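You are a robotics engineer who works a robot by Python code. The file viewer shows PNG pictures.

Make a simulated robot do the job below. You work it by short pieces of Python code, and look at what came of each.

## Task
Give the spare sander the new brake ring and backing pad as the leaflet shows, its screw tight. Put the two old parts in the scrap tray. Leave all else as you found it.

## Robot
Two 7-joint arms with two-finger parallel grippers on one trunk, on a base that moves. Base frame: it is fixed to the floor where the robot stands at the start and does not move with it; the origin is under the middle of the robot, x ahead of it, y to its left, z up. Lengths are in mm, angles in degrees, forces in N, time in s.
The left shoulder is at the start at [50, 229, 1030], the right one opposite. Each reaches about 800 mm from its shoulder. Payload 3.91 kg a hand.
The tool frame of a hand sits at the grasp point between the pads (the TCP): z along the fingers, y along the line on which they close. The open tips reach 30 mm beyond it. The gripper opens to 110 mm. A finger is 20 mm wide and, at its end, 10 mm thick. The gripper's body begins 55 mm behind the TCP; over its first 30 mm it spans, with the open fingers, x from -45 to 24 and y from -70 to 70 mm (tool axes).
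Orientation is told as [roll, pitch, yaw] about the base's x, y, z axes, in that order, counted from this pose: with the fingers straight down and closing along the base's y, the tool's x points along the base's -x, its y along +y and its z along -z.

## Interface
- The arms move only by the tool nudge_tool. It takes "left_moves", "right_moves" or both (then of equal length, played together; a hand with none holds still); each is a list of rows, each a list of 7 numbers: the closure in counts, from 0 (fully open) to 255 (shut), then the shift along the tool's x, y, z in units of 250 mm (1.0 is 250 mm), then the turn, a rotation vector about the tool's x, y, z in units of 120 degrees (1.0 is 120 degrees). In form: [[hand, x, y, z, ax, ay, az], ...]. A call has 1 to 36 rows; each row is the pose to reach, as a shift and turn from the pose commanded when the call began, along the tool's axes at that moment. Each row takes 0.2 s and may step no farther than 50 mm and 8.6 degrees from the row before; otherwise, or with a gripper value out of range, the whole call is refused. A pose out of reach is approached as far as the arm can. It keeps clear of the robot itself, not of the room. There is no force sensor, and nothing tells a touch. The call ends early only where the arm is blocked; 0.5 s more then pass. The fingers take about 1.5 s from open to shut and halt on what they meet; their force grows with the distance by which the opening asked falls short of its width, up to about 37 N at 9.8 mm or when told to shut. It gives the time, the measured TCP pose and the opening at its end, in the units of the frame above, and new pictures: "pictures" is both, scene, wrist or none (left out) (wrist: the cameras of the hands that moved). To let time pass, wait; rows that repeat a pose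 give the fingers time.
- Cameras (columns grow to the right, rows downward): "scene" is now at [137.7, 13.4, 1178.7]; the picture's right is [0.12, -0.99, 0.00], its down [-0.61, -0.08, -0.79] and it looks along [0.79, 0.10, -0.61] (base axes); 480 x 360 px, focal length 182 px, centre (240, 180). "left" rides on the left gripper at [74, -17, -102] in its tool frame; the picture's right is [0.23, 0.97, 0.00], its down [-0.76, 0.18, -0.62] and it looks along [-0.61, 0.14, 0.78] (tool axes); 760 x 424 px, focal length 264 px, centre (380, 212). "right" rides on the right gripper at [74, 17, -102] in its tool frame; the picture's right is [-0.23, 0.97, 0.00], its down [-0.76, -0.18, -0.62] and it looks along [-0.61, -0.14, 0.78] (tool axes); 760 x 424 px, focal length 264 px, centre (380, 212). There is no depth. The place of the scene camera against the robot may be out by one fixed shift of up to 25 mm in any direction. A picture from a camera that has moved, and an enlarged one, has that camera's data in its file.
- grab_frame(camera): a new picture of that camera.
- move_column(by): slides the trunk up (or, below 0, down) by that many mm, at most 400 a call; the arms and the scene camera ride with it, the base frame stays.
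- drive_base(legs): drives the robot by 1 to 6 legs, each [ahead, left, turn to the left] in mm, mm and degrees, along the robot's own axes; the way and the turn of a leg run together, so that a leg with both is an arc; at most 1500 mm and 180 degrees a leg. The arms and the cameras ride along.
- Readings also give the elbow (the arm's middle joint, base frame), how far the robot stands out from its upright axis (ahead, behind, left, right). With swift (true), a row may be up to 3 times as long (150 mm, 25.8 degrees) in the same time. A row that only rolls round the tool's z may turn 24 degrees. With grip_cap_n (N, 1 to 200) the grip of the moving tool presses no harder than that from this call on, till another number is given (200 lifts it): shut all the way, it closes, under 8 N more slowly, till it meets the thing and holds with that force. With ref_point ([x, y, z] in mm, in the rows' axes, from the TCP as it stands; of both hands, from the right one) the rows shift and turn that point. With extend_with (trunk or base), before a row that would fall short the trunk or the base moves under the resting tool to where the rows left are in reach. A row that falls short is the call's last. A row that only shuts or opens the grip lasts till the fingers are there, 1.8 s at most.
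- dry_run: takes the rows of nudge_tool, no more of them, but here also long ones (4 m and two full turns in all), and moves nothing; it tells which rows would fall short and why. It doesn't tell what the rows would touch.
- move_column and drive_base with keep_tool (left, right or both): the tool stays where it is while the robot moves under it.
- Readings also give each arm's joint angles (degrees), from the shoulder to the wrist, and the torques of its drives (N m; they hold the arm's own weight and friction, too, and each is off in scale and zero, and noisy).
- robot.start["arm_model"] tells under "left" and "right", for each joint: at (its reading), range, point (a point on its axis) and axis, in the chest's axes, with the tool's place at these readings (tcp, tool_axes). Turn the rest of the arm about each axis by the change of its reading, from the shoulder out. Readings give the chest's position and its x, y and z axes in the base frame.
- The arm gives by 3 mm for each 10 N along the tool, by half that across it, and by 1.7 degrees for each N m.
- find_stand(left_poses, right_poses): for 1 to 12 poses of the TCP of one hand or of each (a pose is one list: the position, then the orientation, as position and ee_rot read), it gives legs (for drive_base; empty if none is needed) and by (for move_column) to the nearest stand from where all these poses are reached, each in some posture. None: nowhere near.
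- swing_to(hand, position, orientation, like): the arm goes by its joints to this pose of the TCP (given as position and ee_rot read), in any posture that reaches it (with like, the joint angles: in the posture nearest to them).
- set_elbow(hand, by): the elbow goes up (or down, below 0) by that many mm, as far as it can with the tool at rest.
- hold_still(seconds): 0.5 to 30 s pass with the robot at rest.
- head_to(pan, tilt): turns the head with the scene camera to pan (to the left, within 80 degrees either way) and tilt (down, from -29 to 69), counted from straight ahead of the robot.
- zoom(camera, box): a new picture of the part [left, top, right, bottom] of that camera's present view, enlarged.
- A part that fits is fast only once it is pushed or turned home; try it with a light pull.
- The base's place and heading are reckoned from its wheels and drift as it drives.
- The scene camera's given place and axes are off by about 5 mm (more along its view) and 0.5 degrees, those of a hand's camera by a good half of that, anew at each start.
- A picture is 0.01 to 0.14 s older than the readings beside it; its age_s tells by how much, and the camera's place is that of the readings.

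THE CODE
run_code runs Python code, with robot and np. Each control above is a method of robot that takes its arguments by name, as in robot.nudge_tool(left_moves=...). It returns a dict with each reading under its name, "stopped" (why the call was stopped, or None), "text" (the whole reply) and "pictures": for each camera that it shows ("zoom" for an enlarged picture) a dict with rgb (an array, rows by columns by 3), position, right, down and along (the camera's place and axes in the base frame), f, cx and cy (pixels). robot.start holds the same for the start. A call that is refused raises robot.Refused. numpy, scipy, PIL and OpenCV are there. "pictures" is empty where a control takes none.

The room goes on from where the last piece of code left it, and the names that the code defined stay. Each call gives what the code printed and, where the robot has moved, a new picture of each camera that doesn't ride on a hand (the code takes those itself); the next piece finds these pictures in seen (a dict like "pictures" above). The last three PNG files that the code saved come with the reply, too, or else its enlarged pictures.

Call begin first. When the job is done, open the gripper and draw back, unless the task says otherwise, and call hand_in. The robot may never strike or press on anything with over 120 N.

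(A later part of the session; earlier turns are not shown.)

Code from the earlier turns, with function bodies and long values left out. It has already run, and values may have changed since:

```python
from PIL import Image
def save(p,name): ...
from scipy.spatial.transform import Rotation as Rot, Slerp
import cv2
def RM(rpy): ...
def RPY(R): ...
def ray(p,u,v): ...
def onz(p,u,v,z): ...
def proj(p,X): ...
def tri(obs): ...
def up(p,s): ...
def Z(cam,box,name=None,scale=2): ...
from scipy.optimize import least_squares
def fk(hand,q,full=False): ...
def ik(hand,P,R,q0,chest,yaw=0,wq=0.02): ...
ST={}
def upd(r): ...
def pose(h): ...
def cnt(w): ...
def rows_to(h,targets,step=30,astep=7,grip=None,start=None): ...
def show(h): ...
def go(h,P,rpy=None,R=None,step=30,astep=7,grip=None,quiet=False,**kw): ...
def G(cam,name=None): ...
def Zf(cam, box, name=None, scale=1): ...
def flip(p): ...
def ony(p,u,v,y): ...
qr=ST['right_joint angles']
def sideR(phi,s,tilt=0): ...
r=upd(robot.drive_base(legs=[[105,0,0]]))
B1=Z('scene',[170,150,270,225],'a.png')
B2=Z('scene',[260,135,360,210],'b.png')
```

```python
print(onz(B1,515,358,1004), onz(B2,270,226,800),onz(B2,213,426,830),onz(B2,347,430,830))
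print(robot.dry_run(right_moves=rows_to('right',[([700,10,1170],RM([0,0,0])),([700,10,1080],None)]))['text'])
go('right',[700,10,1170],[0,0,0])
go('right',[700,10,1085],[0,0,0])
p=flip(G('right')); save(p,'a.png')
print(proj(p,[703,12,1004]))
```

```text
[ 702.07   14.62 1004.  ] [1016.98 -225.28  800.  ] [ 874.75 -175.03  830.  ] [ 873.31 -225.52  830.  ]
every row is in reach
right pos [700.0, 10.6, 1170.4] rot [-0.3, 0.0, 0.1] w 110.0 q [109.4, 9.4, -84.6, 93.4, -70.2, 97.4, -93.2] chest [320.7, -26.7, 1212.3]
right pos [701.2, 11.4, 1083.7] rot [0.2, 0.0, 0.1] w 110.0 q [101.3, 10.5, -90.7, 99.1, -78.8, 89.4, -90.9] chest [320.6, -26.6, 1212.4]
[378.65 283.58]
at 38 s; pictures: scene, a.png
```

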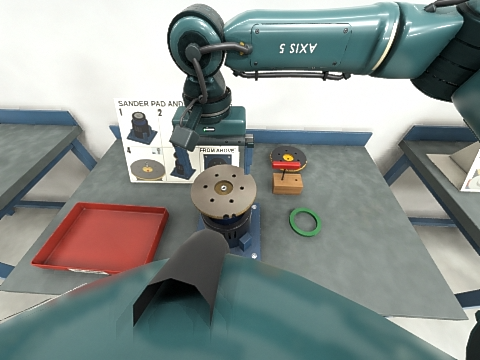

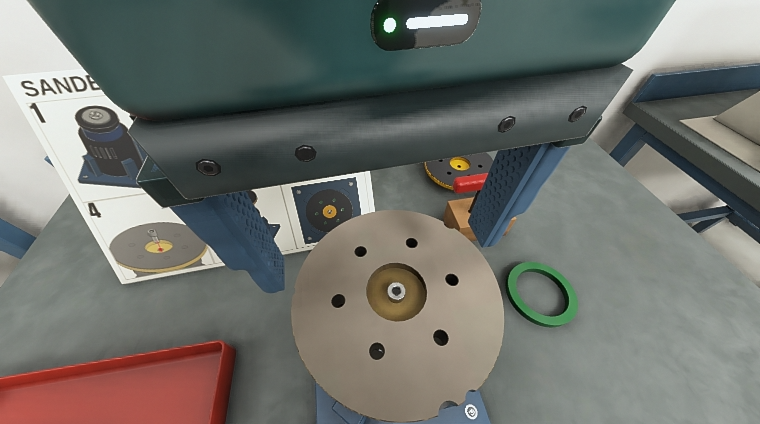

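```python
def camR(p): 
    M=np.c_[p['right'],p['down'],p['along']]; U,_,V=np.linalg.svd(M); return U@V
def ZP(cam,X,mag=4,name=None,scale=1,fl=True,corr=True):
    p=G(cam); 
    if corr: p=fix(cam,p)
    H,W=np.asarray(p['rgb']).shape[:2]
    u,v=proj(p,X); w=W/mag;h=H/mag
    l=int(round(np.clip(u-w/2,0,W-w)));t=int(round(np.clip(v-h/2,0,H-h)))
    q=Z(cam,[l,t,l+int(w),t+int(h)],None,scale)
    if corr: q=fix(cam,q)
    if fl and cam!='scene': q=flip(q)
    if name: save(q,name)
    return q
CAL={'right':np.zeros(6),'left':np.zeros(6),'scene':np.zeros(6)}
def fix(cam,p,c=None):
    c=CAL[cam] if c is None else c
    q=dict(p); M=camR(p); M2=M@Rot.from_rotvec(np.radians(c[3:6])).as_matrix()
    q['position']=np.array(p['position'])+(M@c[:3] if cam!='scene' else c[:3]); q['right'],q['down'],q['along']=M2.T
    return q
def blobs(p,thr=60,amin=60,amax=6000):
    g=cv2.cvtColor(np.asarray(p['rgb']).astype(np.uint8),cv2.COLOR_RGB2GRAY)
    m=(cv2.GaussianBlur(g,(3,3),0)<thr).astype(np.uint8)
    cs,_=cv2.findContours(m,cv2.RETR_LIST,cv2.CHAIN_APPROX_NONE); out=[]
    for c in cs:
        a=cv2.contourArea(c)
        if a<amin or a>amax or len(c)<8: continue
        e=cv2.fitEllipse(c)
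        if abs(np.pi*e[1][0]*e[1][1]/4/a-1)<0.06 and e[1][0]/e[1][1]>0.4: out.append((e[0][0]+.5,e[0][1]+.5,e[1][0],e[1][1]))
    return np.array(out)
SC=onz(p,396,291,1004); print(SC)
VW=[]
def take():
    q=ZP('right',SC,2.6,fl=False,corr=False); b=blobs(q,80); VW.append((q,b,ST['right_position'],ST['right_ee_rot'],ST['right_joint angles'])); print(len(b),end=' ')
take()
for yaw in [50,-50,-100,-150,-200]:
    go('right',[700,3,1080],[0,0,yaw]); take()
Image.fromarray(np.vstack([np.hstack([VW[i][0]['rgb'],VW[i+1][0]['rgb']]) for i in (0,2,4)]).astype(np.uint8)).save('a.png')
```

```text
[ 694.77    1.17 1004.  ]
8 right pos [701.8, 1.1, 1079.6] rot [0.3, 0.1, 50.0] w 110.0 q [99.4, 12.4, -88.7, 100.6, -80.1, 91.3, -140.8] chest [320.4, -27.2, 1207.9]
8 right pos [698.8, 3.7, 1080.5] rot [-0.1, -0.2, -50.1] w 110.0 q [104.5, 11.5, -94.0, 100.6, -76.3, 86.7, -41.0] chest [320.3, -27.3, 1207.4]
7 right pos [699.4, 3.4, 1080.0] rot [0.1, 0.2, -100.4] w 110.0 q [107.7, 11.4, -97.8, 100.7, -73.8, 82.8, 8.2] chest [320.2, -26.9, 1210.7]
6 right pos [700.7, 1.9, 1080.2] rot [0.0, 0.1, -150.1] w 110.0 q [111.9, 10.9, -102.2, 100.7, -70.1, 78.9, 56.3] chest [320.2, -26.9, 1211.0]
6 right pos [699.9, 2.9, 1080.3] rot [0.0, 0.2, 160.3] w 110.0 q [116.2, 9.6, -106.7, 100.6, -66.0, 74.8, 104.2] chest [320.3, -26.9, 1211.0]
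6
at 49 s; pictures: scene, a.png
```

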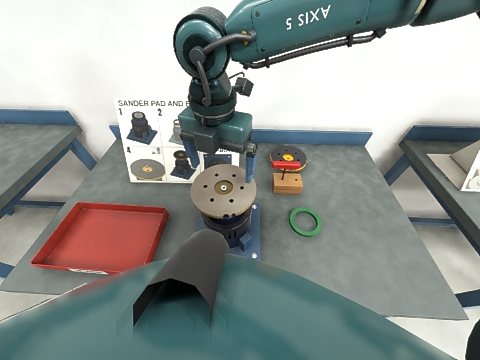

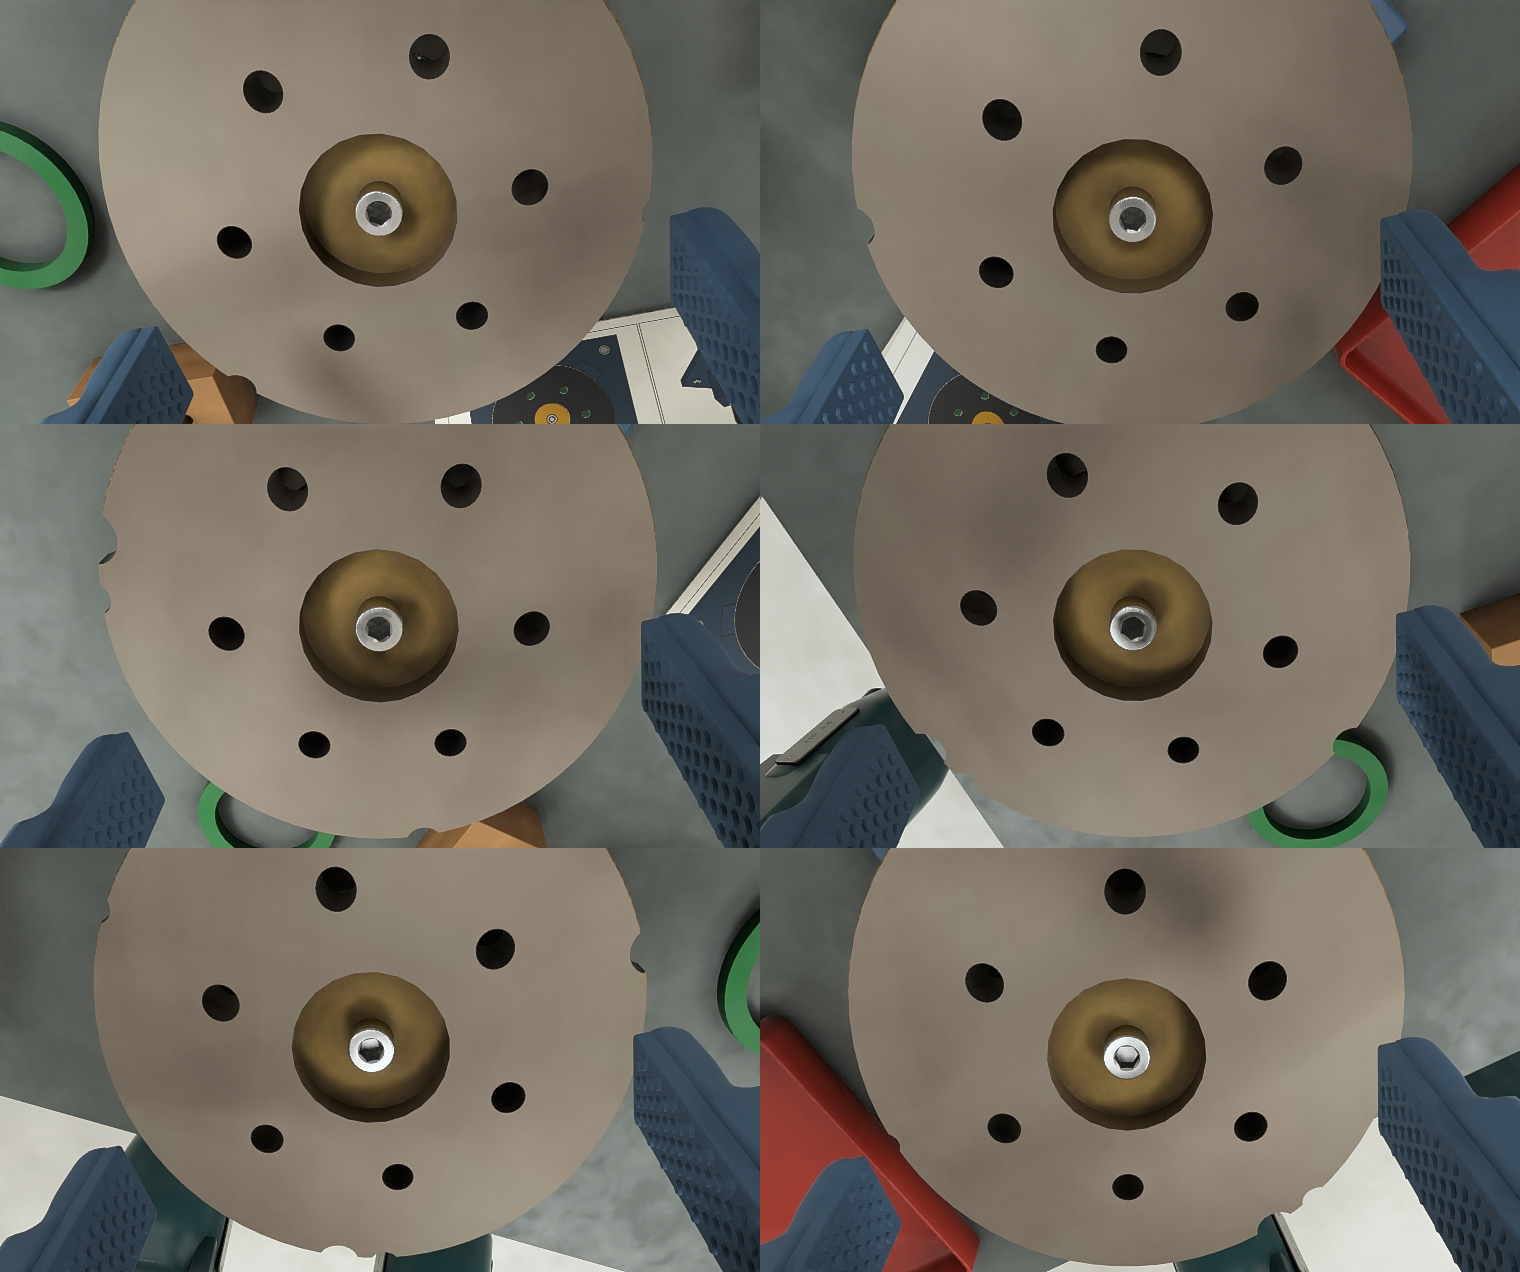

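```python
for P,rpy in [([700,3,1150],[0,0,-180]),([700,3,1150],[0,0,-90]),([695,30,1075],[0,25,-90]),([695,-20,1085],[0,-15,-90]),([660,0,1085],[20,0,-90]),([700,3,1055],[0,0,-90]),([700,3,1150],[0,0,0]),([740,3,1085],[0,25,0]),([700,3,1055],[0,0,0])]:
    R=RM(rpy); print(robot.dry_run(right_moves=rows_to('right',[(P,R)]))['text'][:80],end=' | ')
    go('right',P,R=R); take()
def holes(x): 
    a=np.radians(x[4]+60*np.arange(6)); return np.c_[x[0]+x[3]*np.cos(a),x[1]+x[3]*np.sin(a),np.full(6,x[2])]
q,b=VW[0][:2]; H0=np.array([onz(q,u,v,1004) for u,v in b[:,:2]]); print(H0)
```

```text
every row is in reach | right pos [700.6, 0.9, 1149.9] rot [0.0, -0.4, -180.0] w 110.0 q [119.7, 11.1, -99.3, 96.4, -60.9, 84.2, 82.0] chest [320.3, -26.9, 1211.0]
6 every row is in reach | right pos [698.1, 5.3, 1149.8] rot [0.1, 0.0, -89.9] w 110.0 q [110.3, 11.1, -88.7, 96.4, -69.7, 92.8, -3.5] chest [320.3, -26.9, 1211.0]
6 every row is in reach | right pos [696.4, 32.0, 1075.8] rot [0.0, 25.2, -90.3] w 110.0 q [95.3, 21.8, -88.7, 109.6, -83.7, 66.3, -1.3] chest [320.2, -27.0, 1211.0]
7 every row is in reach | right pos [695.8, -22.2, 1085.3] rot [0.3, -15.1, -89.8] w 110.0 q [108.7, 6.8, -98.2, 97.3, -72.8, 97.3, -1.6] chest [321.4, -26.7, 1208.5]
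6 every row is in reach | right pos [659.5, 2.7, 1086.0] rot [19.9, -0.2, -89.9] w 110.0 q [112.6, 9.8, -96.5, 119.0, -90.5, 83.8, 19.5] chest [321.3, -26.8, 1208.5]
7 every row is in reach | right pos [699.3, 1.1, 1054.5] rot [0.0, 0.6, -90.0] w 110.0 q [102.7, 12.3, -97.2, 102.0, -78.7, 82.7, -1.1] chest [320.4, -27.5, 1210.4]
6 every row is in reach | right pos [699.6, 2.7, 1149.5] rot [-0.3, -0.1, 0.0] w 110.0 q [105.3, 11.0, -83.4, 96.7, -74.0, 97.7, -91.8] chest [320.5, -28.1, 1211.1]
7 every row is in reach | right pos [741.5, 2.5, 1084.8] rot [0.0, 25.5, 0.0] w 110.0 q [92.8, 5.4, -85.7, 70.7, -64.8, 105.0, -109.7] chest [320.5, -28.0, 1211.2]
7 every row is in reach | right pos [699.7, 5.7, 1055.0] rot [0.0, -0.7, -0.3] w 110.0 q [97.0, 11.8, -91.4, 101.6, -83.8, 88.7, -89.4] chest [320.5, -27.6, 1212.4]
7 [[ 753.74   58.3  1004.  ]
 [ 730.45  -21.65 1004.  ]
 [ 732.09   19.97 1004.  ]
 [ 693.63  -40.98 1004.  ]
 [ 694.55    0.82 1004.  ]
 [ 696.9    42.19 1004.  ]
 [ 658.42  -18.75 1004.  ]
 [ 660.06   22.86 1004.  ]]
at 64 s; pictures: scene, 091_zoom.png, 095_zoom.png, 099_zoom.png
```

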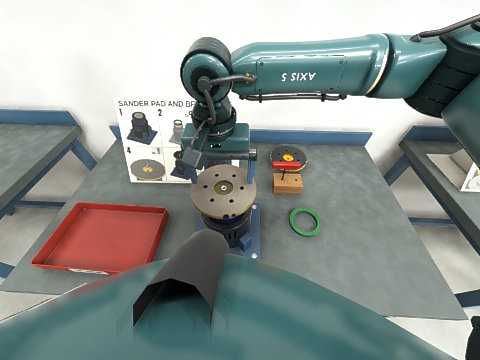

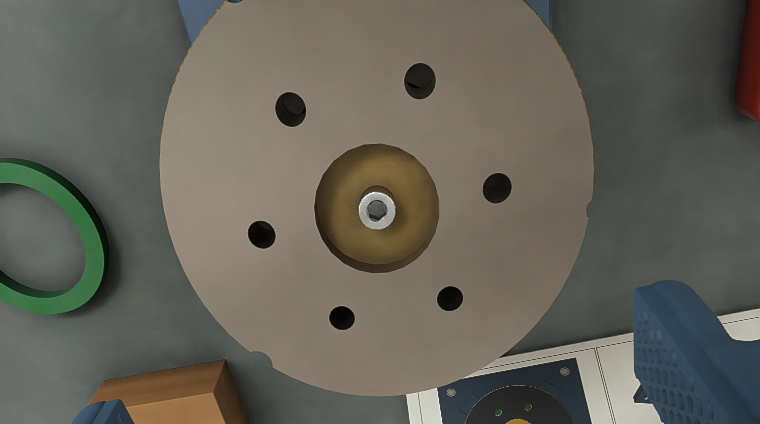

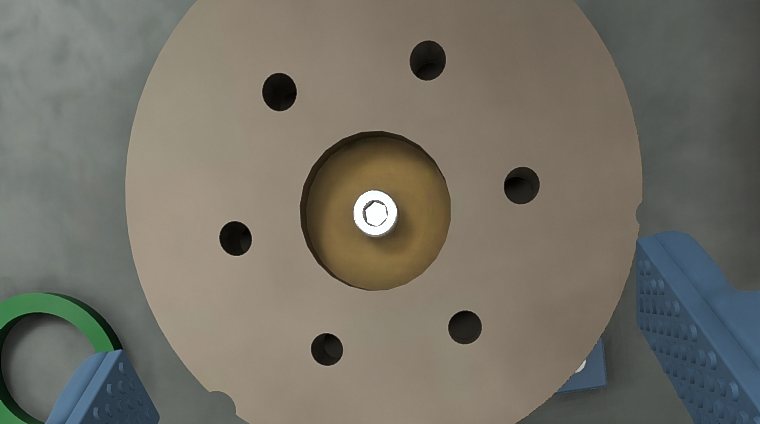

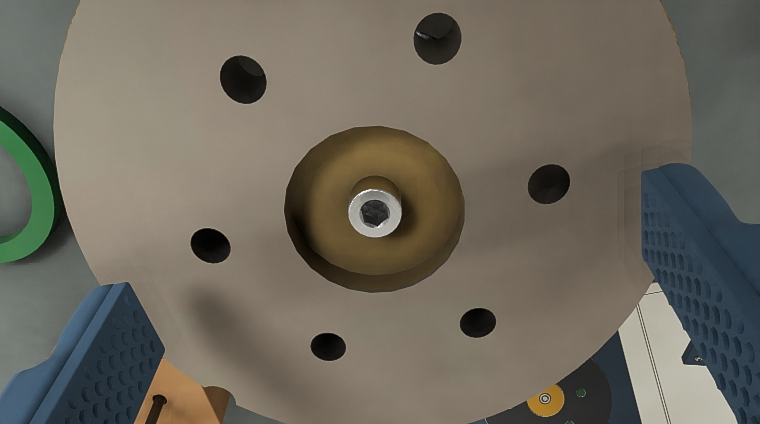

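```python
x0=np.array([695,0.6,1004,41.6,27.5])
def match(views,x0):
    M=[]
    for q,b,*_ in views:
        uv=proj(q,holes(x0)); m=[]
        for k in range(6):
            d=np.linalg.norm(b[:,:2]-uv[k],axis=1); j=d.argmin()
            if d[j]<45: m.append((k,b[j,0],b[j,1]))
        M.append(np.array(m))
    return M
M=match(VW,x0); print([len(m) for m in M])
def res(x,views,M,cam):
    out=[]
    for (q,*_),m in zip(views,M):
        qq=fix(cam,q,x[5:11]); Hh=holes(x)[m[:,0].astype(int)]
        d=(Hh-qq['position'])@qq['along']
        out.append(((proj(qq,Hh)-m[:,1:])*d[:,None]/qq['f']))
    return out
s=least_squares(lambda x:np.r_[np.concatenate(res(x,VW,M,'right')).ravel(),x[5:8]*0.1,x[8:11]*1.0],np.r_[x0,np.zeros(6)])
print(s.x); 
for r_,v in zip(res(s.x,VW,M,'right'),VW): print(r_.mean(0),r_.std(0),v[2],v[3])
```

```text
[6, 6, 6, 6, 6, 6, 6, 6, 5, 5, 6, 6, 6, 6, 6]
[ 695.86    2.19 1005.14   41.9    27.9     0.93   -0.31   -2.3    -0.4
    0.44   -0.01]
[-0.66  0.14] [0.06 0.06] [701.2, 11.4, 1083.7] [0.2, 0.0, 0.1]
[ 0.07 -0.96] [0.22 0.13] [701.8, 1.1, 1079.6] [0.3, 0.1, 50.0]
[-0.3   0.59] [0.08 0.06] [698.8, 3.7, 1080.5] [-0.1, -0.2, -50.1]
[0.15 0.53] [0.07 0.05] [699.4, 3.4, 1080.0] [0.1, 0.2, -100.4]
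[-0.7  0.6] [0.03 0.08] [700.7, 1.9, 1080.2] [0.0, 0.1, -150.1]
[-0.29 -0.33] [0.15 0.09] [699.9, 2.9, 1080.3] [0.0, 0.2, 160.3]
[-0.31  0.45] [0.08 0.15] [700.6, 0.9, 1149.9] [0.0, -0.4, -180.0]
[ 1.07 -0.79] [0.13 0.06] [698.1, 5.3, 1149.8] [0.1, 0.0, -89.9]
[-0.05  0.2 ] [0.09 0.12] [696.4, 32.0, 1075.8] [0.0, 25.2, -90.3]
[-0.05  0.25] [0.09 0.16] [695.8, -22.2, 1085.3] [0.3, -15.1, -89.8]
[ 0.07 -0.11] [0.14 0.14] [659.5, 2.7, 1086.0] [19.9, -0.2, -89.9]
[ 0.2  -0.47] [0.06 0.09] [699.3, 1.1, 1054.5] [0.0, 0.6, -90.0]
[-0.29  0.2 ] [0.03 0.05] [699.6, 2.7, 1149.5] [-0.3, -0.1, 0.0]
[0.36 0.02] [0.06 0.03] [741.5, 2.5, 1084.8] [0.0, 25.5, 0.0]
[ 0.72 -0.26] [0.09 0.07] [699.7, 5.7, 1055.0] [0.0, -0.7, -0.3]
at 64 s; pictures: none, as the robot has not moved
```

```python
CAL['right']=s.x[5:11].copy(); AX=s.x[:2].copy(); ZPAD=s.x[2]
def ortho(p,C,half,px=20,grid=5,e1=(0,-1,0),e2=(-1,0,0),circles=(),lab=True):
    # plane through C, image right=e1, image down=e2
    C=np.array(C,float); hx,hy=(half,half) if np.isscalar(half) else half
    nx,ny=int(2*hx*px),int(2*hy*px)
    a=(np.arange(nx)+.5)/px-hx; b=(np.arange(ny)+.5)/px-hy; A,B=np.meshgrid(a,b)
    X=C+A[...,None]*np.array(e1,float)+B[...,None]*np.array(e2,float)
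    uv=(proj(p,X)-.5).astype(np.float32)
    im=cv2.remap(np.asarray(p['rgb']).astype(np.uint8),uv[...,0],uv[...,1],cv2.INTER_CUBIC)
    if grid:
        ov=im.copy()
        for k in range(-int(hx//grid),int(hx//grid)+1):
            t=int((k*grid+hx)*px); cv2.line(ov,(t,0),(t,ny),(255,255,0) if k==0 else (0,255,255),1)
        for k in range(-int(hy//grid),int(hy//grid)+1):
            t=int((k*grid+hy)*px); cv2.line(ov,(0,t),(nx,t),(255,255,0) if k==0 else (0,255,255),1)
        im=cv2.addWeighted(ov,.4,im,.6,0)
    for r_ in circles: cv2.circle(im,(int(hx*px*16)-8,int(hy*px*16)-8),int(r_*px*16),(255,0,255),1,cv2.LINE_AA,4)
    return im
def sv(ims,name,cols=None):
    if not isinstance(ims,list): ims=[ims]
    ims=[np.asarray(i['rgb'] if isinstance(i,dict) else i).astype(np.uint8) for i in ims]
    cols=cols or len(ims); H=max(i.shape[0] for i in ims);W=max(i.shape[1] for i in ims)
    rows=-(-len(ims)//cols); out=np.zeros((rows*H,cols*W,3),np.uint8)
    for k,i in enumerate(ims): out[k//cols*H:k//cols*H+i.shape[0],k%cols*W:k%cols*W+i.shape[1]]=i
    Image.fromarray(out).save(name)
q=ZP('right',[*AX,ZPAD],6)
sv([ortho(q,[*AX,ZPAD],25,14,circles=(22,6.5)),ortho(q,[*AX,ZPAD-10],25,14,circles=(22,6.5))],'a.png')
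sv([ortho(fix('right',VW[i][0]),[*AX,ZPAD],10,20,circles=(6.5,)) for i in (14,13,11,5,4,8)],'b.png',3)
```

```text
at 64 s; pictures: a.png, b.png
```

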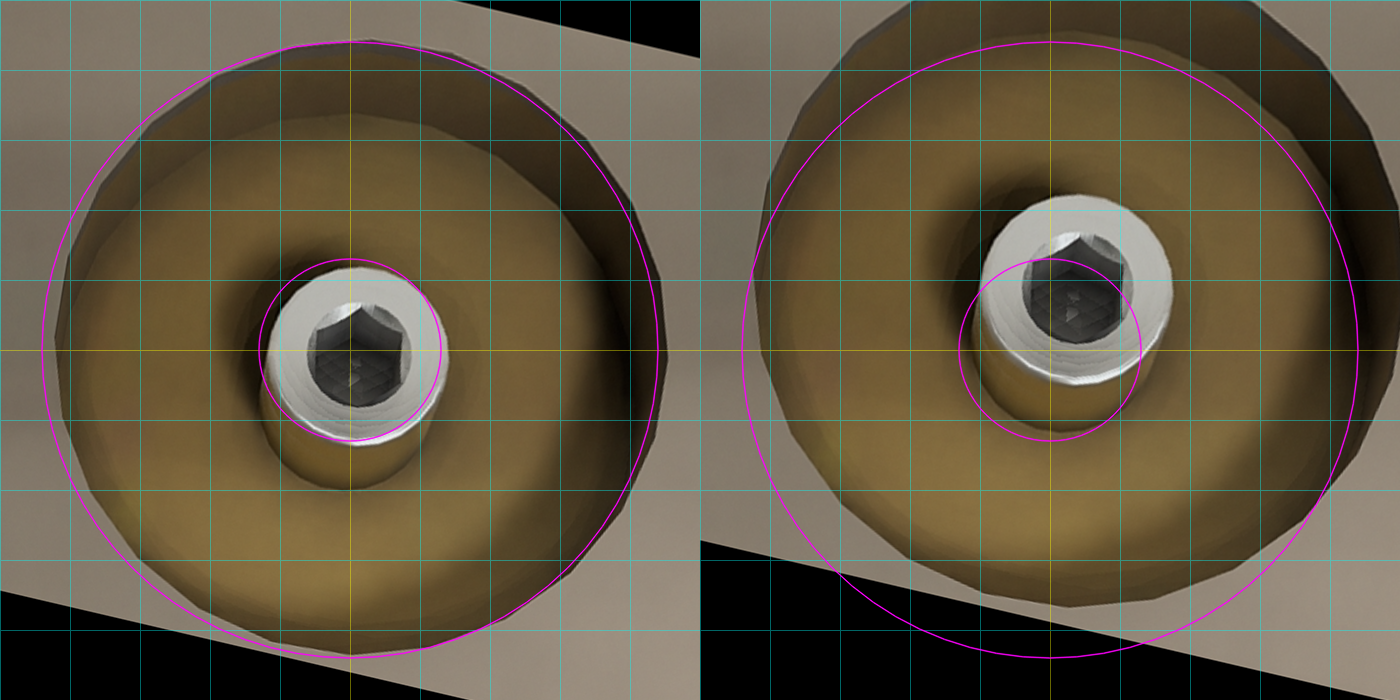

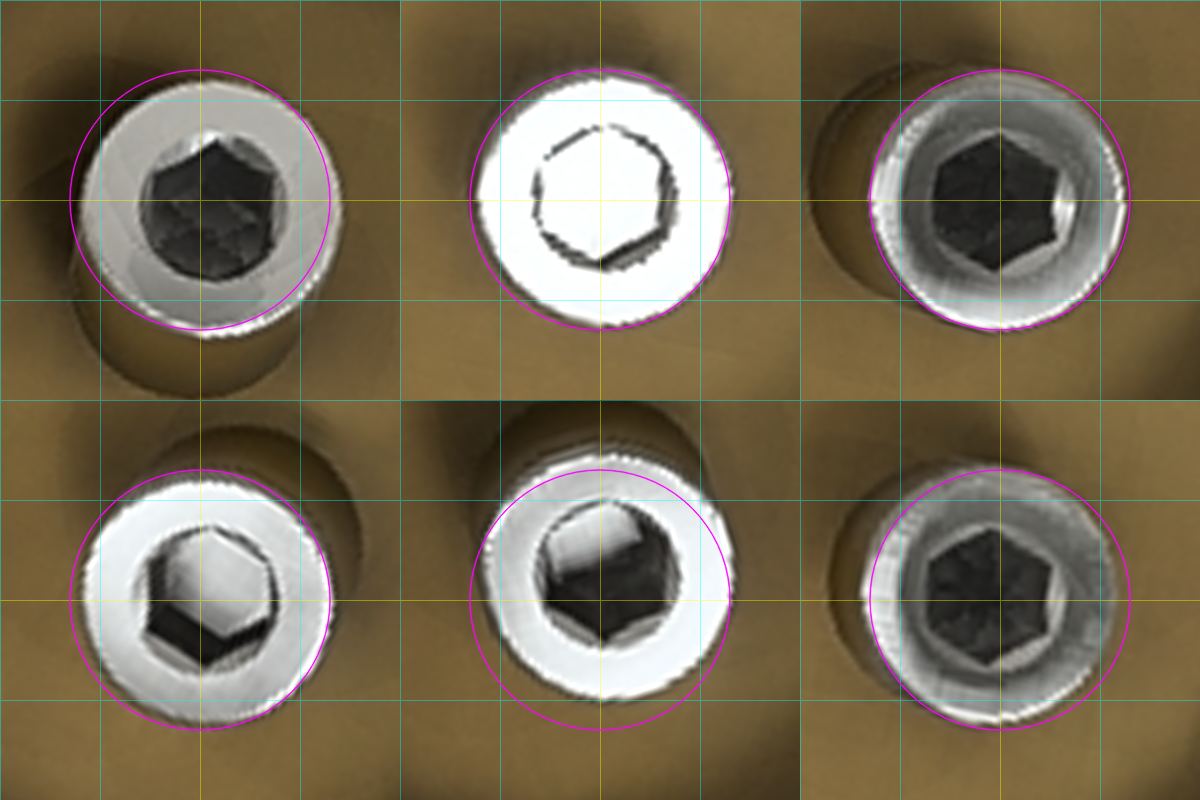

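```python
def dry(h,targets):
    t=robot.dry_run(**{h+'_moves':rows_to(h,targets,step=100,astep=20)})['text']; print(t[:400]); return t.startswith('every')
go('right',[700,3,1100],[0,0,0],quiet=True)
dry('right',[([850,-185,1100],None),([860,-185,980],None)])
go('right',[850,-185,1100],[0,0,0],quiet=True)
go('right',[860,-187,980],[0,0,0])
K0=flip(fix('right',G('right'))); save(K0,'a.png')
K1=ZP('right',[868,-195,870],3,'b.png',2)
```

```text
every row is in reach
right pos [861.3, -187.2, 976.8] rot [0.0, 0.1, 0.2] w 110.0 q [87.0, 31.6, -93.6, 79.5, -91.5, 84.4, -131.5] chest [321.3, -27.8, 1212.5]
at 68 s; pictures: scene, a.png, b.png
```

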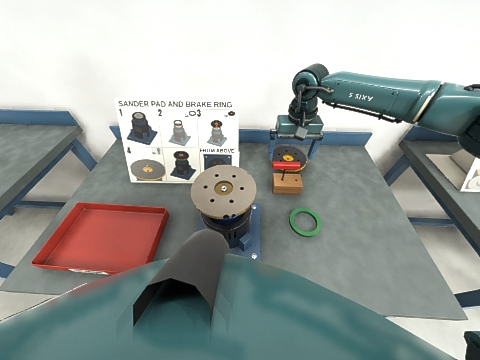

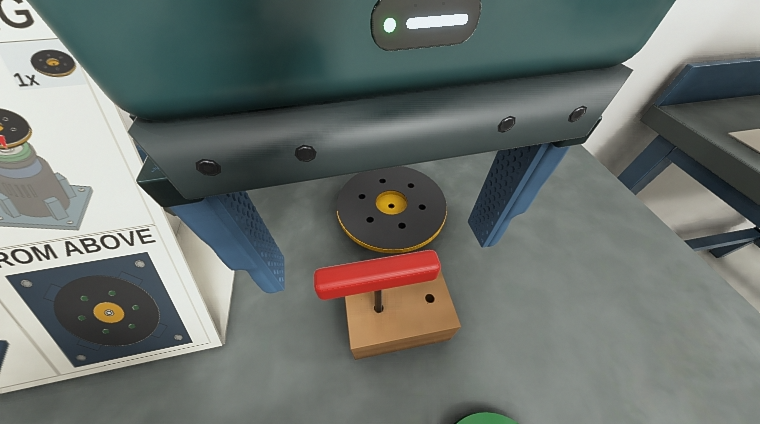

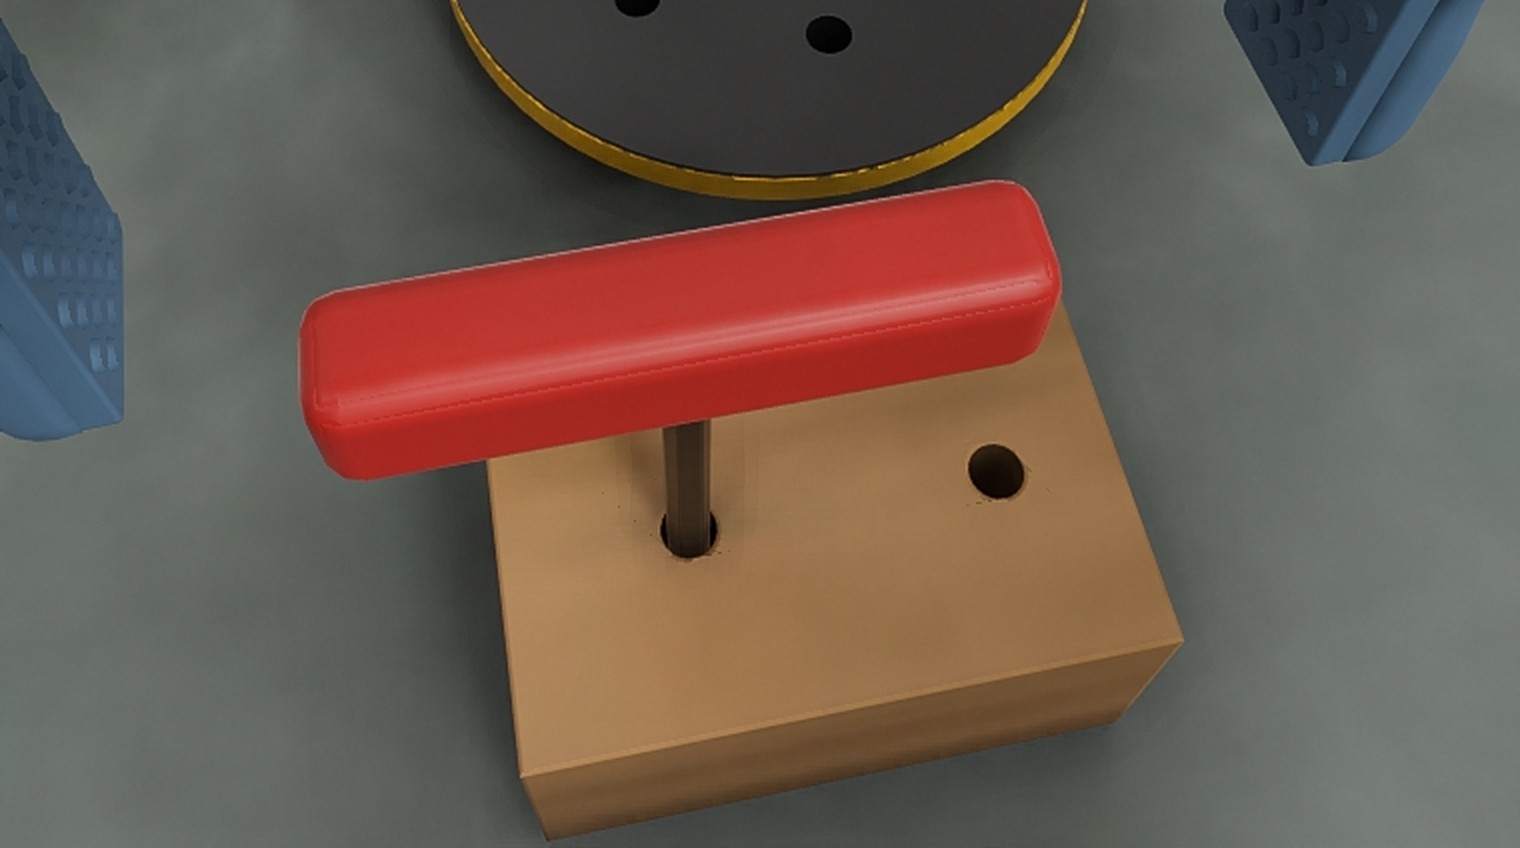

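```python
NP1=ZP('right',[1010,-237,805],4)
dry('right',[([860,-187,980],RM([0,0,-90])),([860,-187,980],RM([0,0,-170]))])
go('right',[860,-195,975],[0,0,-90])
K2=ZP('right',[868,-195,870],3,'a.png',2)
go('right',[860,-195,975],[0,0,-170])
K3=ZP('right',[868,-195,870],3,'b.png',2)
RG3=ZP('right',[725,-250,795],3,'c.png',2)
```

```text
every row is in reach
right pos [859.9, -196.2, 977.8] rot [0.1, -0.1, -90.5] w 110.0 q [88.6, 33.1, -94.8, 80.4, -90.2, 84.3, -41.4] chest [320.7, -28.4, 1206.8]
right pos [862.0, -196.1, 974.0] rot [-0.2, 0.0, -169.9] w 110.0 q [87.4, 33.0, -93.5, 80.1, -91.2, 84.7, 37.6] chest [320.7, -28.3, 1206.8]
at 74 s; pictures: scene, a.png, b.png, c.png
```

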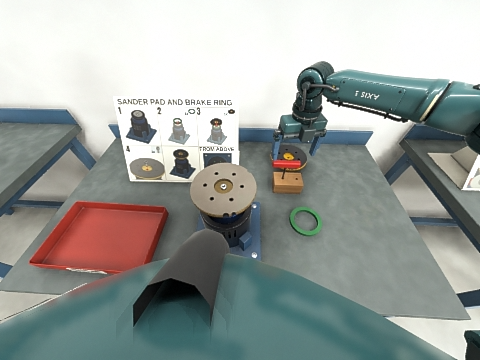

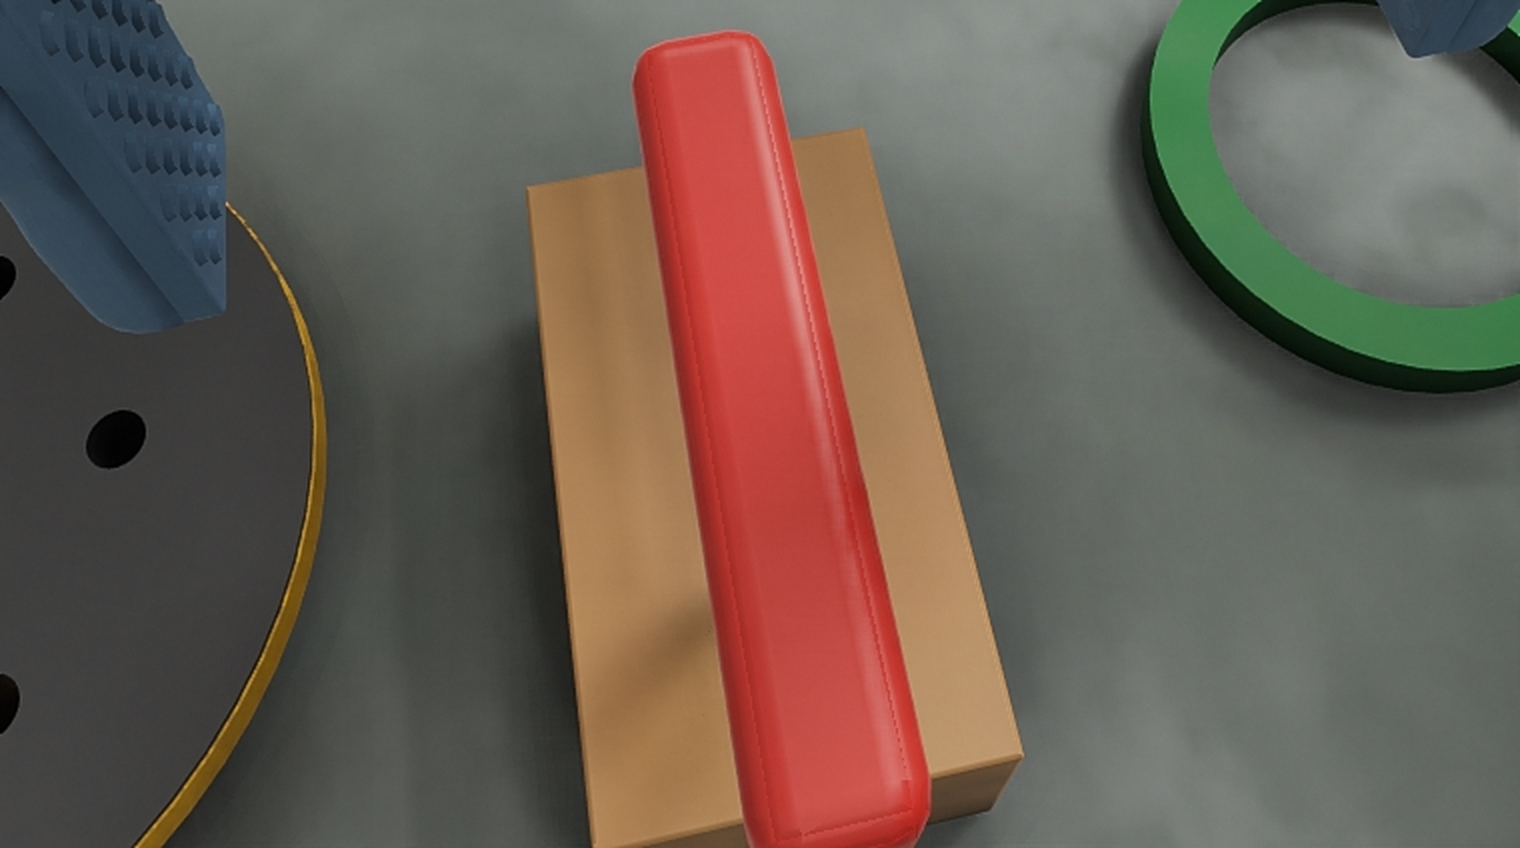

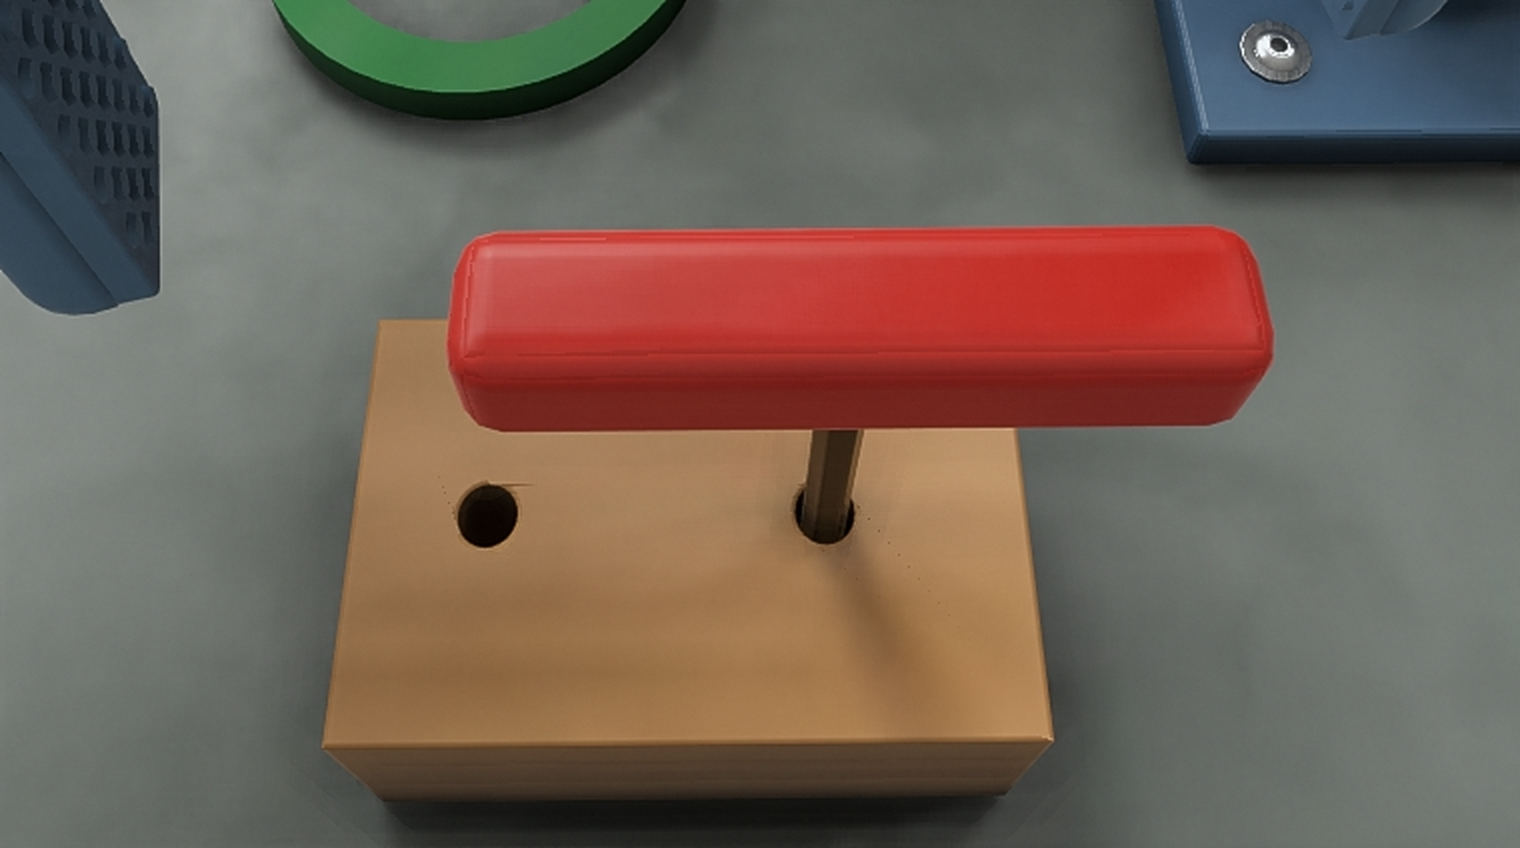

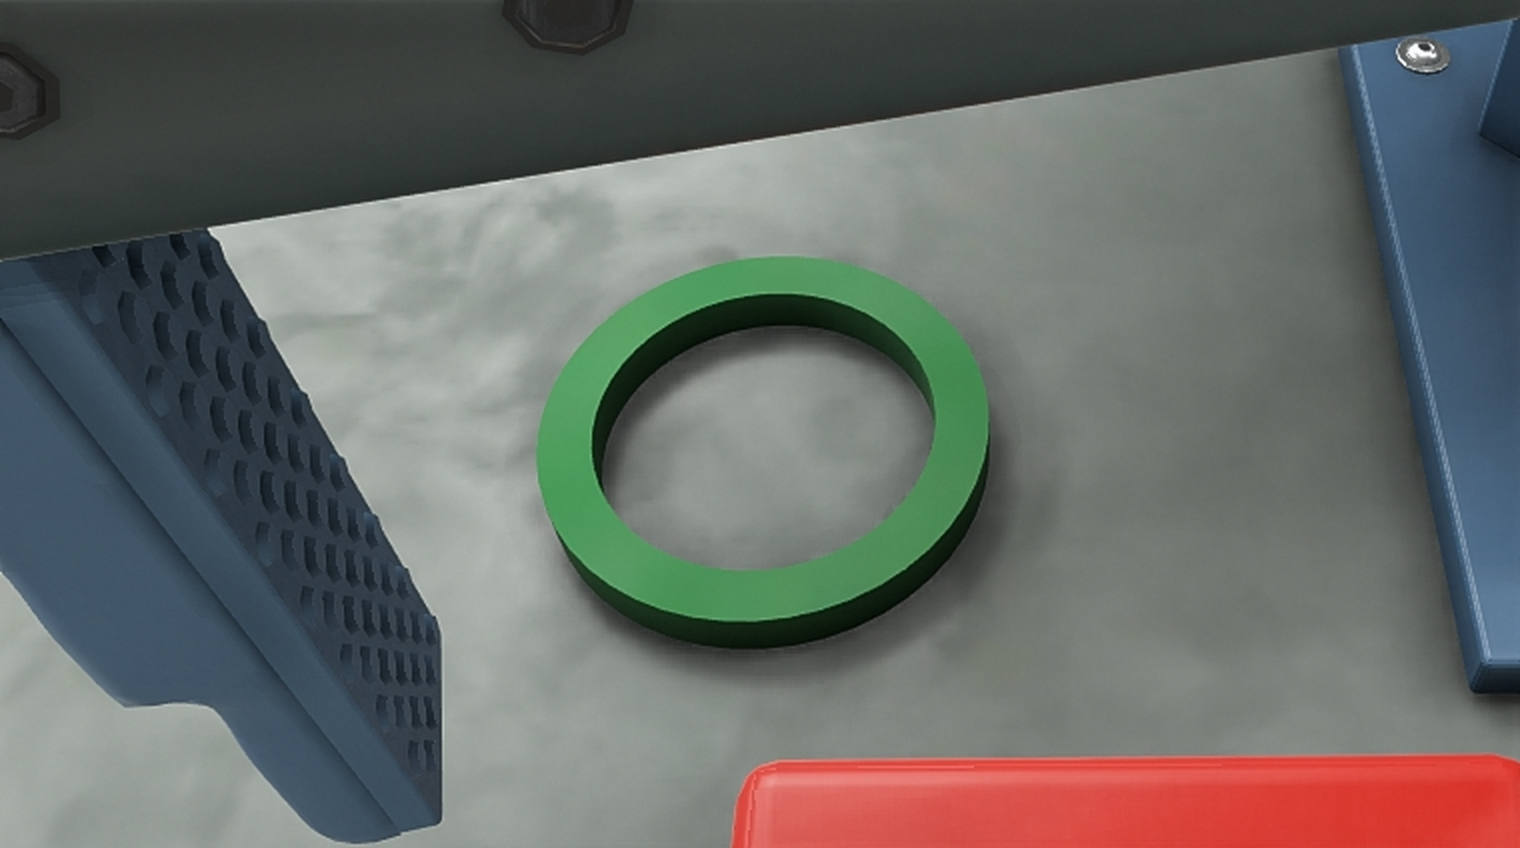

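```python
HK,e=tri([(K1,689,531),(K3,825,514)]);print('keyhole',HK,e)
HS,e=tri([(K1,996,471),(K3,487,515)]);print('screwhole',HS,e)
print('blk near-left top',tri([(K1,521,775),(K2,1023,755)]))
print('blk near-right top',tri([(K1,1183,640),(K2,864,127),(K3,380,321)]))
print('blk far-right top',tri([(K2,527,187),(K3,323,746)]))
print('blk near-left bot',tri([(K1,547,840),(K2,991,808)]))
def redmask(p):
    a=np.asarray(p['rgb']).astype(int); m=((a[...,0]>110)&(a[...,0]>1.7*a[...,1])&(a[...,1]<a[...,2]+22)).astype(np.uint8)
    m=cv2.morphologyEx(m,cv2.MORPH_OPEN,np.ones((5,5),np.uint8))
    cs,_=cv2.findContours(m,cv2.RETR_EXTERNAL,cv2.CHAIN_APPROX_NONE); c=max(cs,key=cv2.contourArea)[:,0]+.5
    return c
sph=np.array([[np.cos(a)*np.cos(b),np.sin(a)*np.cos(b),np.sin(b)] for a in np.linspace(0,2*np.pi,24,endpoint=False) for b in np.linspace(-np.pi/2,np.pi/2,13)])
def rbox(x):
    C=x[:3];R=Rot.from_euler('xyz',x[3:6],degrees=True).as_matrix();h=x[6:9]/2;r=x[9]
    cs=np.array([[i,j,k] for i in(-1,1) for j in(-1,1) for k in(-1,1)])*(h-r)
    return C+((cs[:,None]+sph[None]*r).reshape(-1,3))@R.T
dirs=np.array([[np.cos(a),np.sin(a)] for a in np.linspace(0,2*np.pi,180,endpoint=False)])
def fit_handle(views,x0,free=slice(0,10)):
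    data=[]
    for p in views:
        c=redmask(p);H,W=np.asarray(p['rgb']).shape[:2];d=c@dirs.T;j=d.argmax(0);pt=c[j]
        ok=(pt[:,0]>3)&(pt[:,0]<W-3)&(pt[:,1]>3)&(pt[:,1]<H-3); data.append((p,d.max(0)+.5,ok))
    def f(y):
        x=x0.copy();x[free]=y
        return np.concatenate([((proj(p,rbox(x))@dirs.T).max(0)-s_)[ok]/p['f']*170 for p,s_,ok in data])
    s=least_squares(f,x0[free],loss='soft_l1',f_scale=.3);x=x0.copy();x[free]=s.x
    return x,np.sqrt(np.mean(s.fun**2))
HX,e=fit_handle([K1,K2,K3],np.array([868,-187,903,0,0,0,18,90,20,3.]));print(HX,e)
```

```text
keyhole [ 868.73 -184.76  830.25] [array([ 0.4, -0. ]), array([0.4, 0.1])]
screwhole [ 866.88 -234.94  830.96] [array([ 1.3, -0.1]), array([1.4, 0.3])]
blk near-left top (array([ 840.44, -154.43,  830.61]), [array([ 4.9, -4.3]), array([4.5, 5.5])])
blk near-right top (array([ 836.64, -253.92,  831.26]), [array([ 2.3, -4.4]), array([4.4, 2.6]), array([-0.5,  1.4])])
blk far-right top (array([ 896.58, -255.26,  834.4 ]), [array([-0.3,  0.3]), array([-0.3, -0.4])])
blk near-left bot (array([ 840.53, -154.44,  782.7 ]), [array([ 5.3, -4.9]), array([4.9, 6.1])])
[ 868.78 -184.9   902.41    0.08    2.01   -2.09   17.46   90.26   22.03
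    4.61] 0.2862260151979973
at 74 s; pictures: none, as the robot has not moved
```

```python
go('right',[860,-195,975],[0,0,-90],quiet=True); go('right',[860,-190,985],[0,0,-2])
VL=[]
def takeL():
    q=ZP('left',[*AX,ZPAD],2.6,fl=False,corr=False); b=blobs(q,80); VL.append((q,b,ST['left_position'],ST['left_ee_rot'],ST['left_joint angles'])); print(len(b),end=' ')
for P,rpy in [([696,5,1130],[0,0,0]),([696,5,1070],[0,0,-50]),([696,5,1070],[0,0,-100]),([696,5,1070],[0,0,40]),([696,40,1080],[-25,0,0]),([696,90,1060],[-50,0,0])]:
    R=RM(rpy)
    if dry('left',[(P,R)]):
        go('left',P,R=R); takeL()
sv([v[0] for v in VL],'a.png',2)
```

```text
right pos [857.3, -188.7, 985.8] rot [0.0, -0.1, -2.0] w 110.0 q [87.5, 32.5, -92.8, 80.9, -91.5, 85.6, -128.9] chest [321.0, -27.0, 1210.1]
left hand would fall short: row 5 (row 5: joint 1, 2 at its end (1 is at the shoulder); short by 61.0 mm and 0.0 degrees; another posture of the arm reaches the last pose; with extend_with the robot looks for a place from which the rows are in reach)
every row is in reach
left pos [697.6, 5.1, 1068.9] rot [0.3, 0.2, -49.9] w 109.9 q [87.4, 21.2, -81.3, 109.3, 90.1, -98.4, 37.4] chest [320.8, -27.6, 1226.3]
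8 every row is in reach
left pos [694.3, 5.4, 1071.4] rot [-0.3, -0.1, -100.3] w 109.9 q [86.7, 21.5, -79.9, 110.1, 90.5, -99.3, -12.6] chest [320.7, -27.6, 1226.3]
5 every row is in reach
left pos [696.1, 5.1, 1068.8] rot [-0.3, -0.1, 40.3] w 109.9 q [88.3, 21.3, -80.8, 109.7, 91.1, -98.6, 127.9] chest [321.3, -27.5, 1218.9]
15 every row is in reach
left pos [696.1, 39.1, 1079.3] rot [-24.9, 0.0, 0.1] w 109.9 q [77.6, 41.2, -69.2, 120.0, 93.9, -81.3, 76.6] chest [321.4, -27.7, 1218.9]
8 every row is in reach
left pos [697.2, 90.3, 1059.9] rot [-50.2, 0.0, -0.1] w 109.9 q [57.0, 61.1, -58.9, 121.7, 109.1, -59.0, 48.0] chest [321.5, -27.7, 1218.9]
7
at 94 s; pictures: scene, a.png
```

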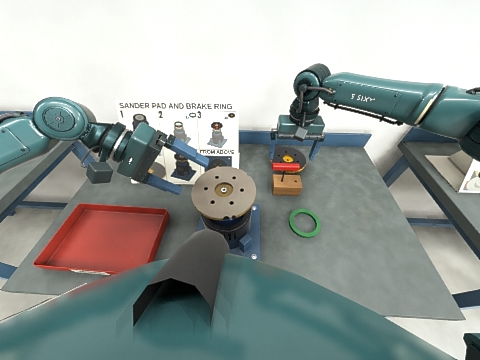

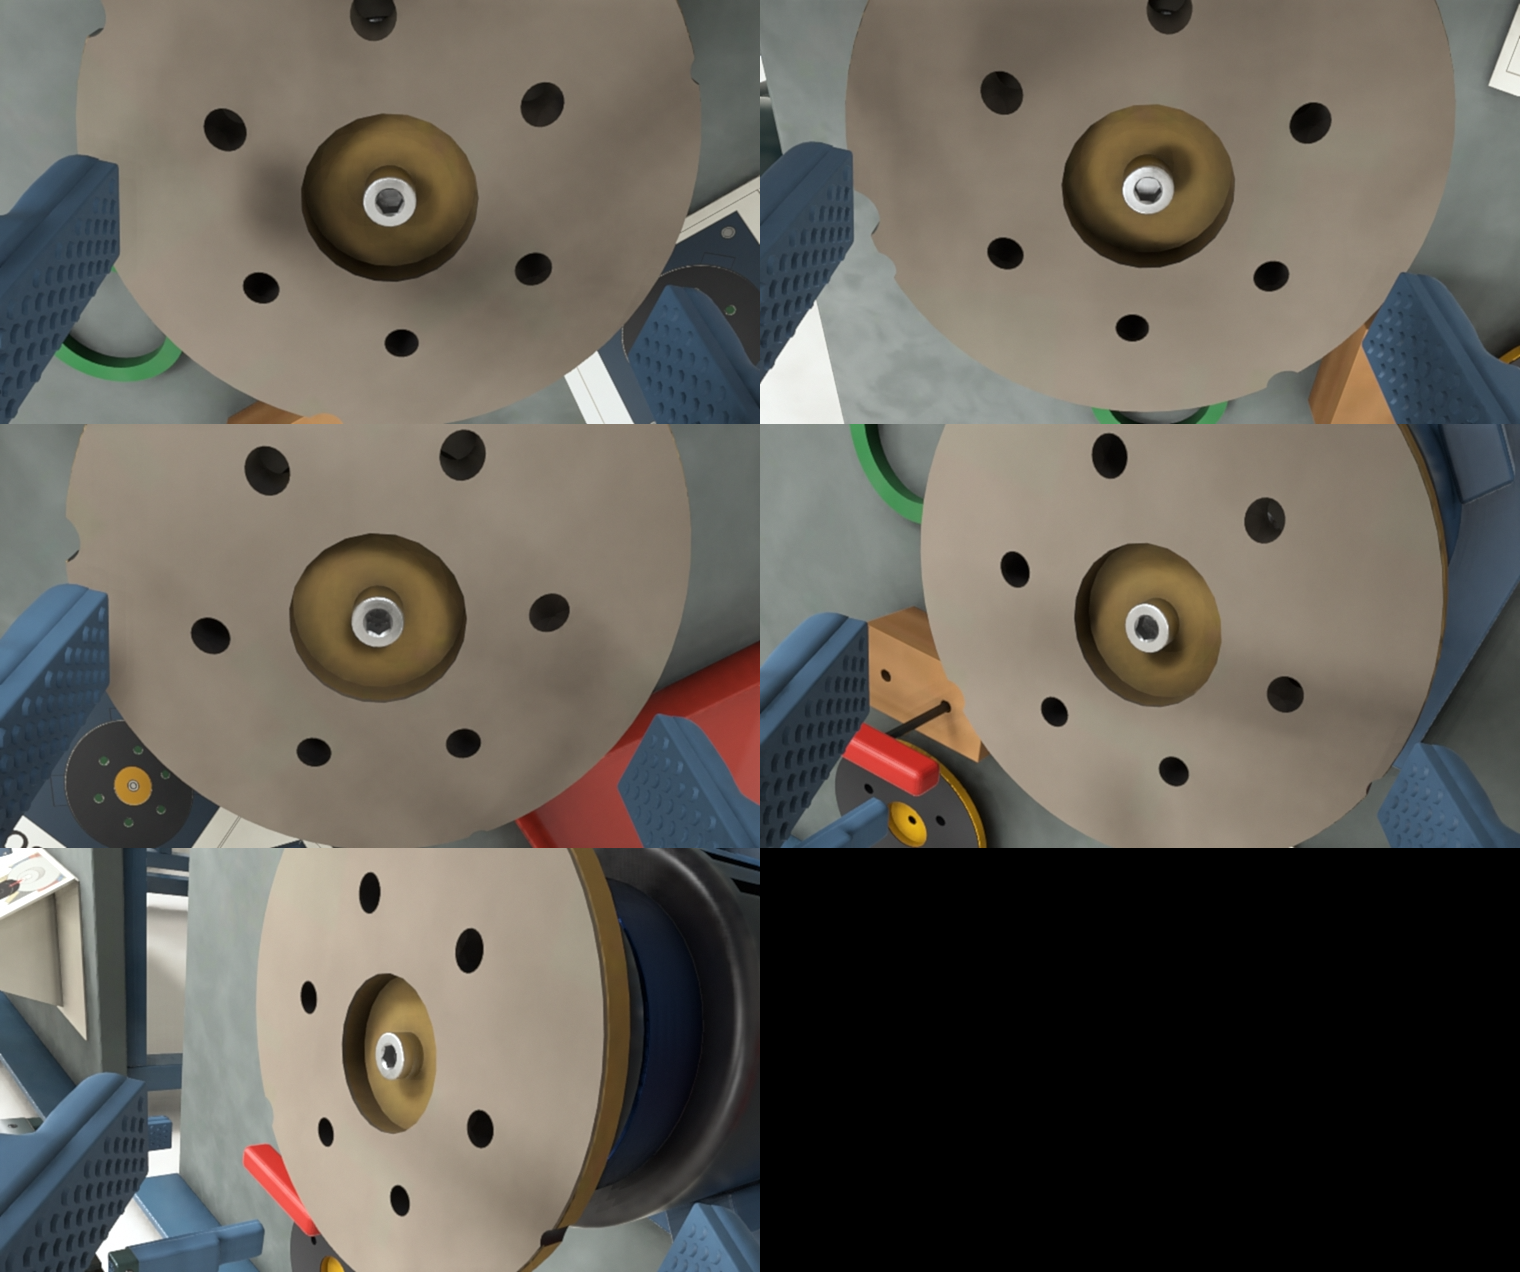

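```python
xp=np.array([AX[0],AX[1],ZPAD,41.9,27.9])
ML=match(VL,xp); print([len(m) for m in ML])
s=least_squares(lambda c:np.r_[np.concatenate(res(np.r_[xp,c],VL,ML,'left')).ravel(),c[:3]*0.2,c[3:]*1.5],np.zeros(6)); print(s.x)
for r_ in res(np.r_[xp,s.x],VL,ML,'left'): print(r_.mean(0),r_.std(0))
CAL['left']=s.x.copy()
if dry('left',[([696,160,1040],RM([-70,0,0])),([696,150,975],RM([-90,0,0]))]):
    go('left',[696,160,1040],[-70,0,0],quiet=True); go('left',[696,150,975],[-90,0,0])
    PL=ZP('left',[*AX,980],2,None,2)
    d=np.r_[AX,0]-np.r_[PL['position'][:2],0]; d/=np.linalg.norm(d); e1=np.cross(d,[0,0,1])
    sv(ortho(PL,[*AX,975],(85,50),8,10,e1=e1,e2=(0,0,-1)),'a.png'); print(PL['position'])
```

```text
[6, 5, 6, 6, 6]
[-0.8   4.27  5.38  0.92 -0.11 -0.33]
[-1.16 -0.87] [0.33 0.19]
[-0.65  2.76] [0.46 0.18]
[1.97 0.53] [0.2  0.09]
[ 0.15 -0.92] [0.14 0.3 ]
[-0.43 -1.02] [0.39 0.66]
every row is in reach
left pos [695.6, 149.8, 975.1] rot [-90.6, -0.2, -0.2] w 109.9 q [18.7, 58.5, -43.3, 97.3, 154.9, -63.4, -17.1] chest [320.6, -27.0, 1218.1]
[629.19 252.23 987.79]
at 96 s; pictures: scene, a.png
```

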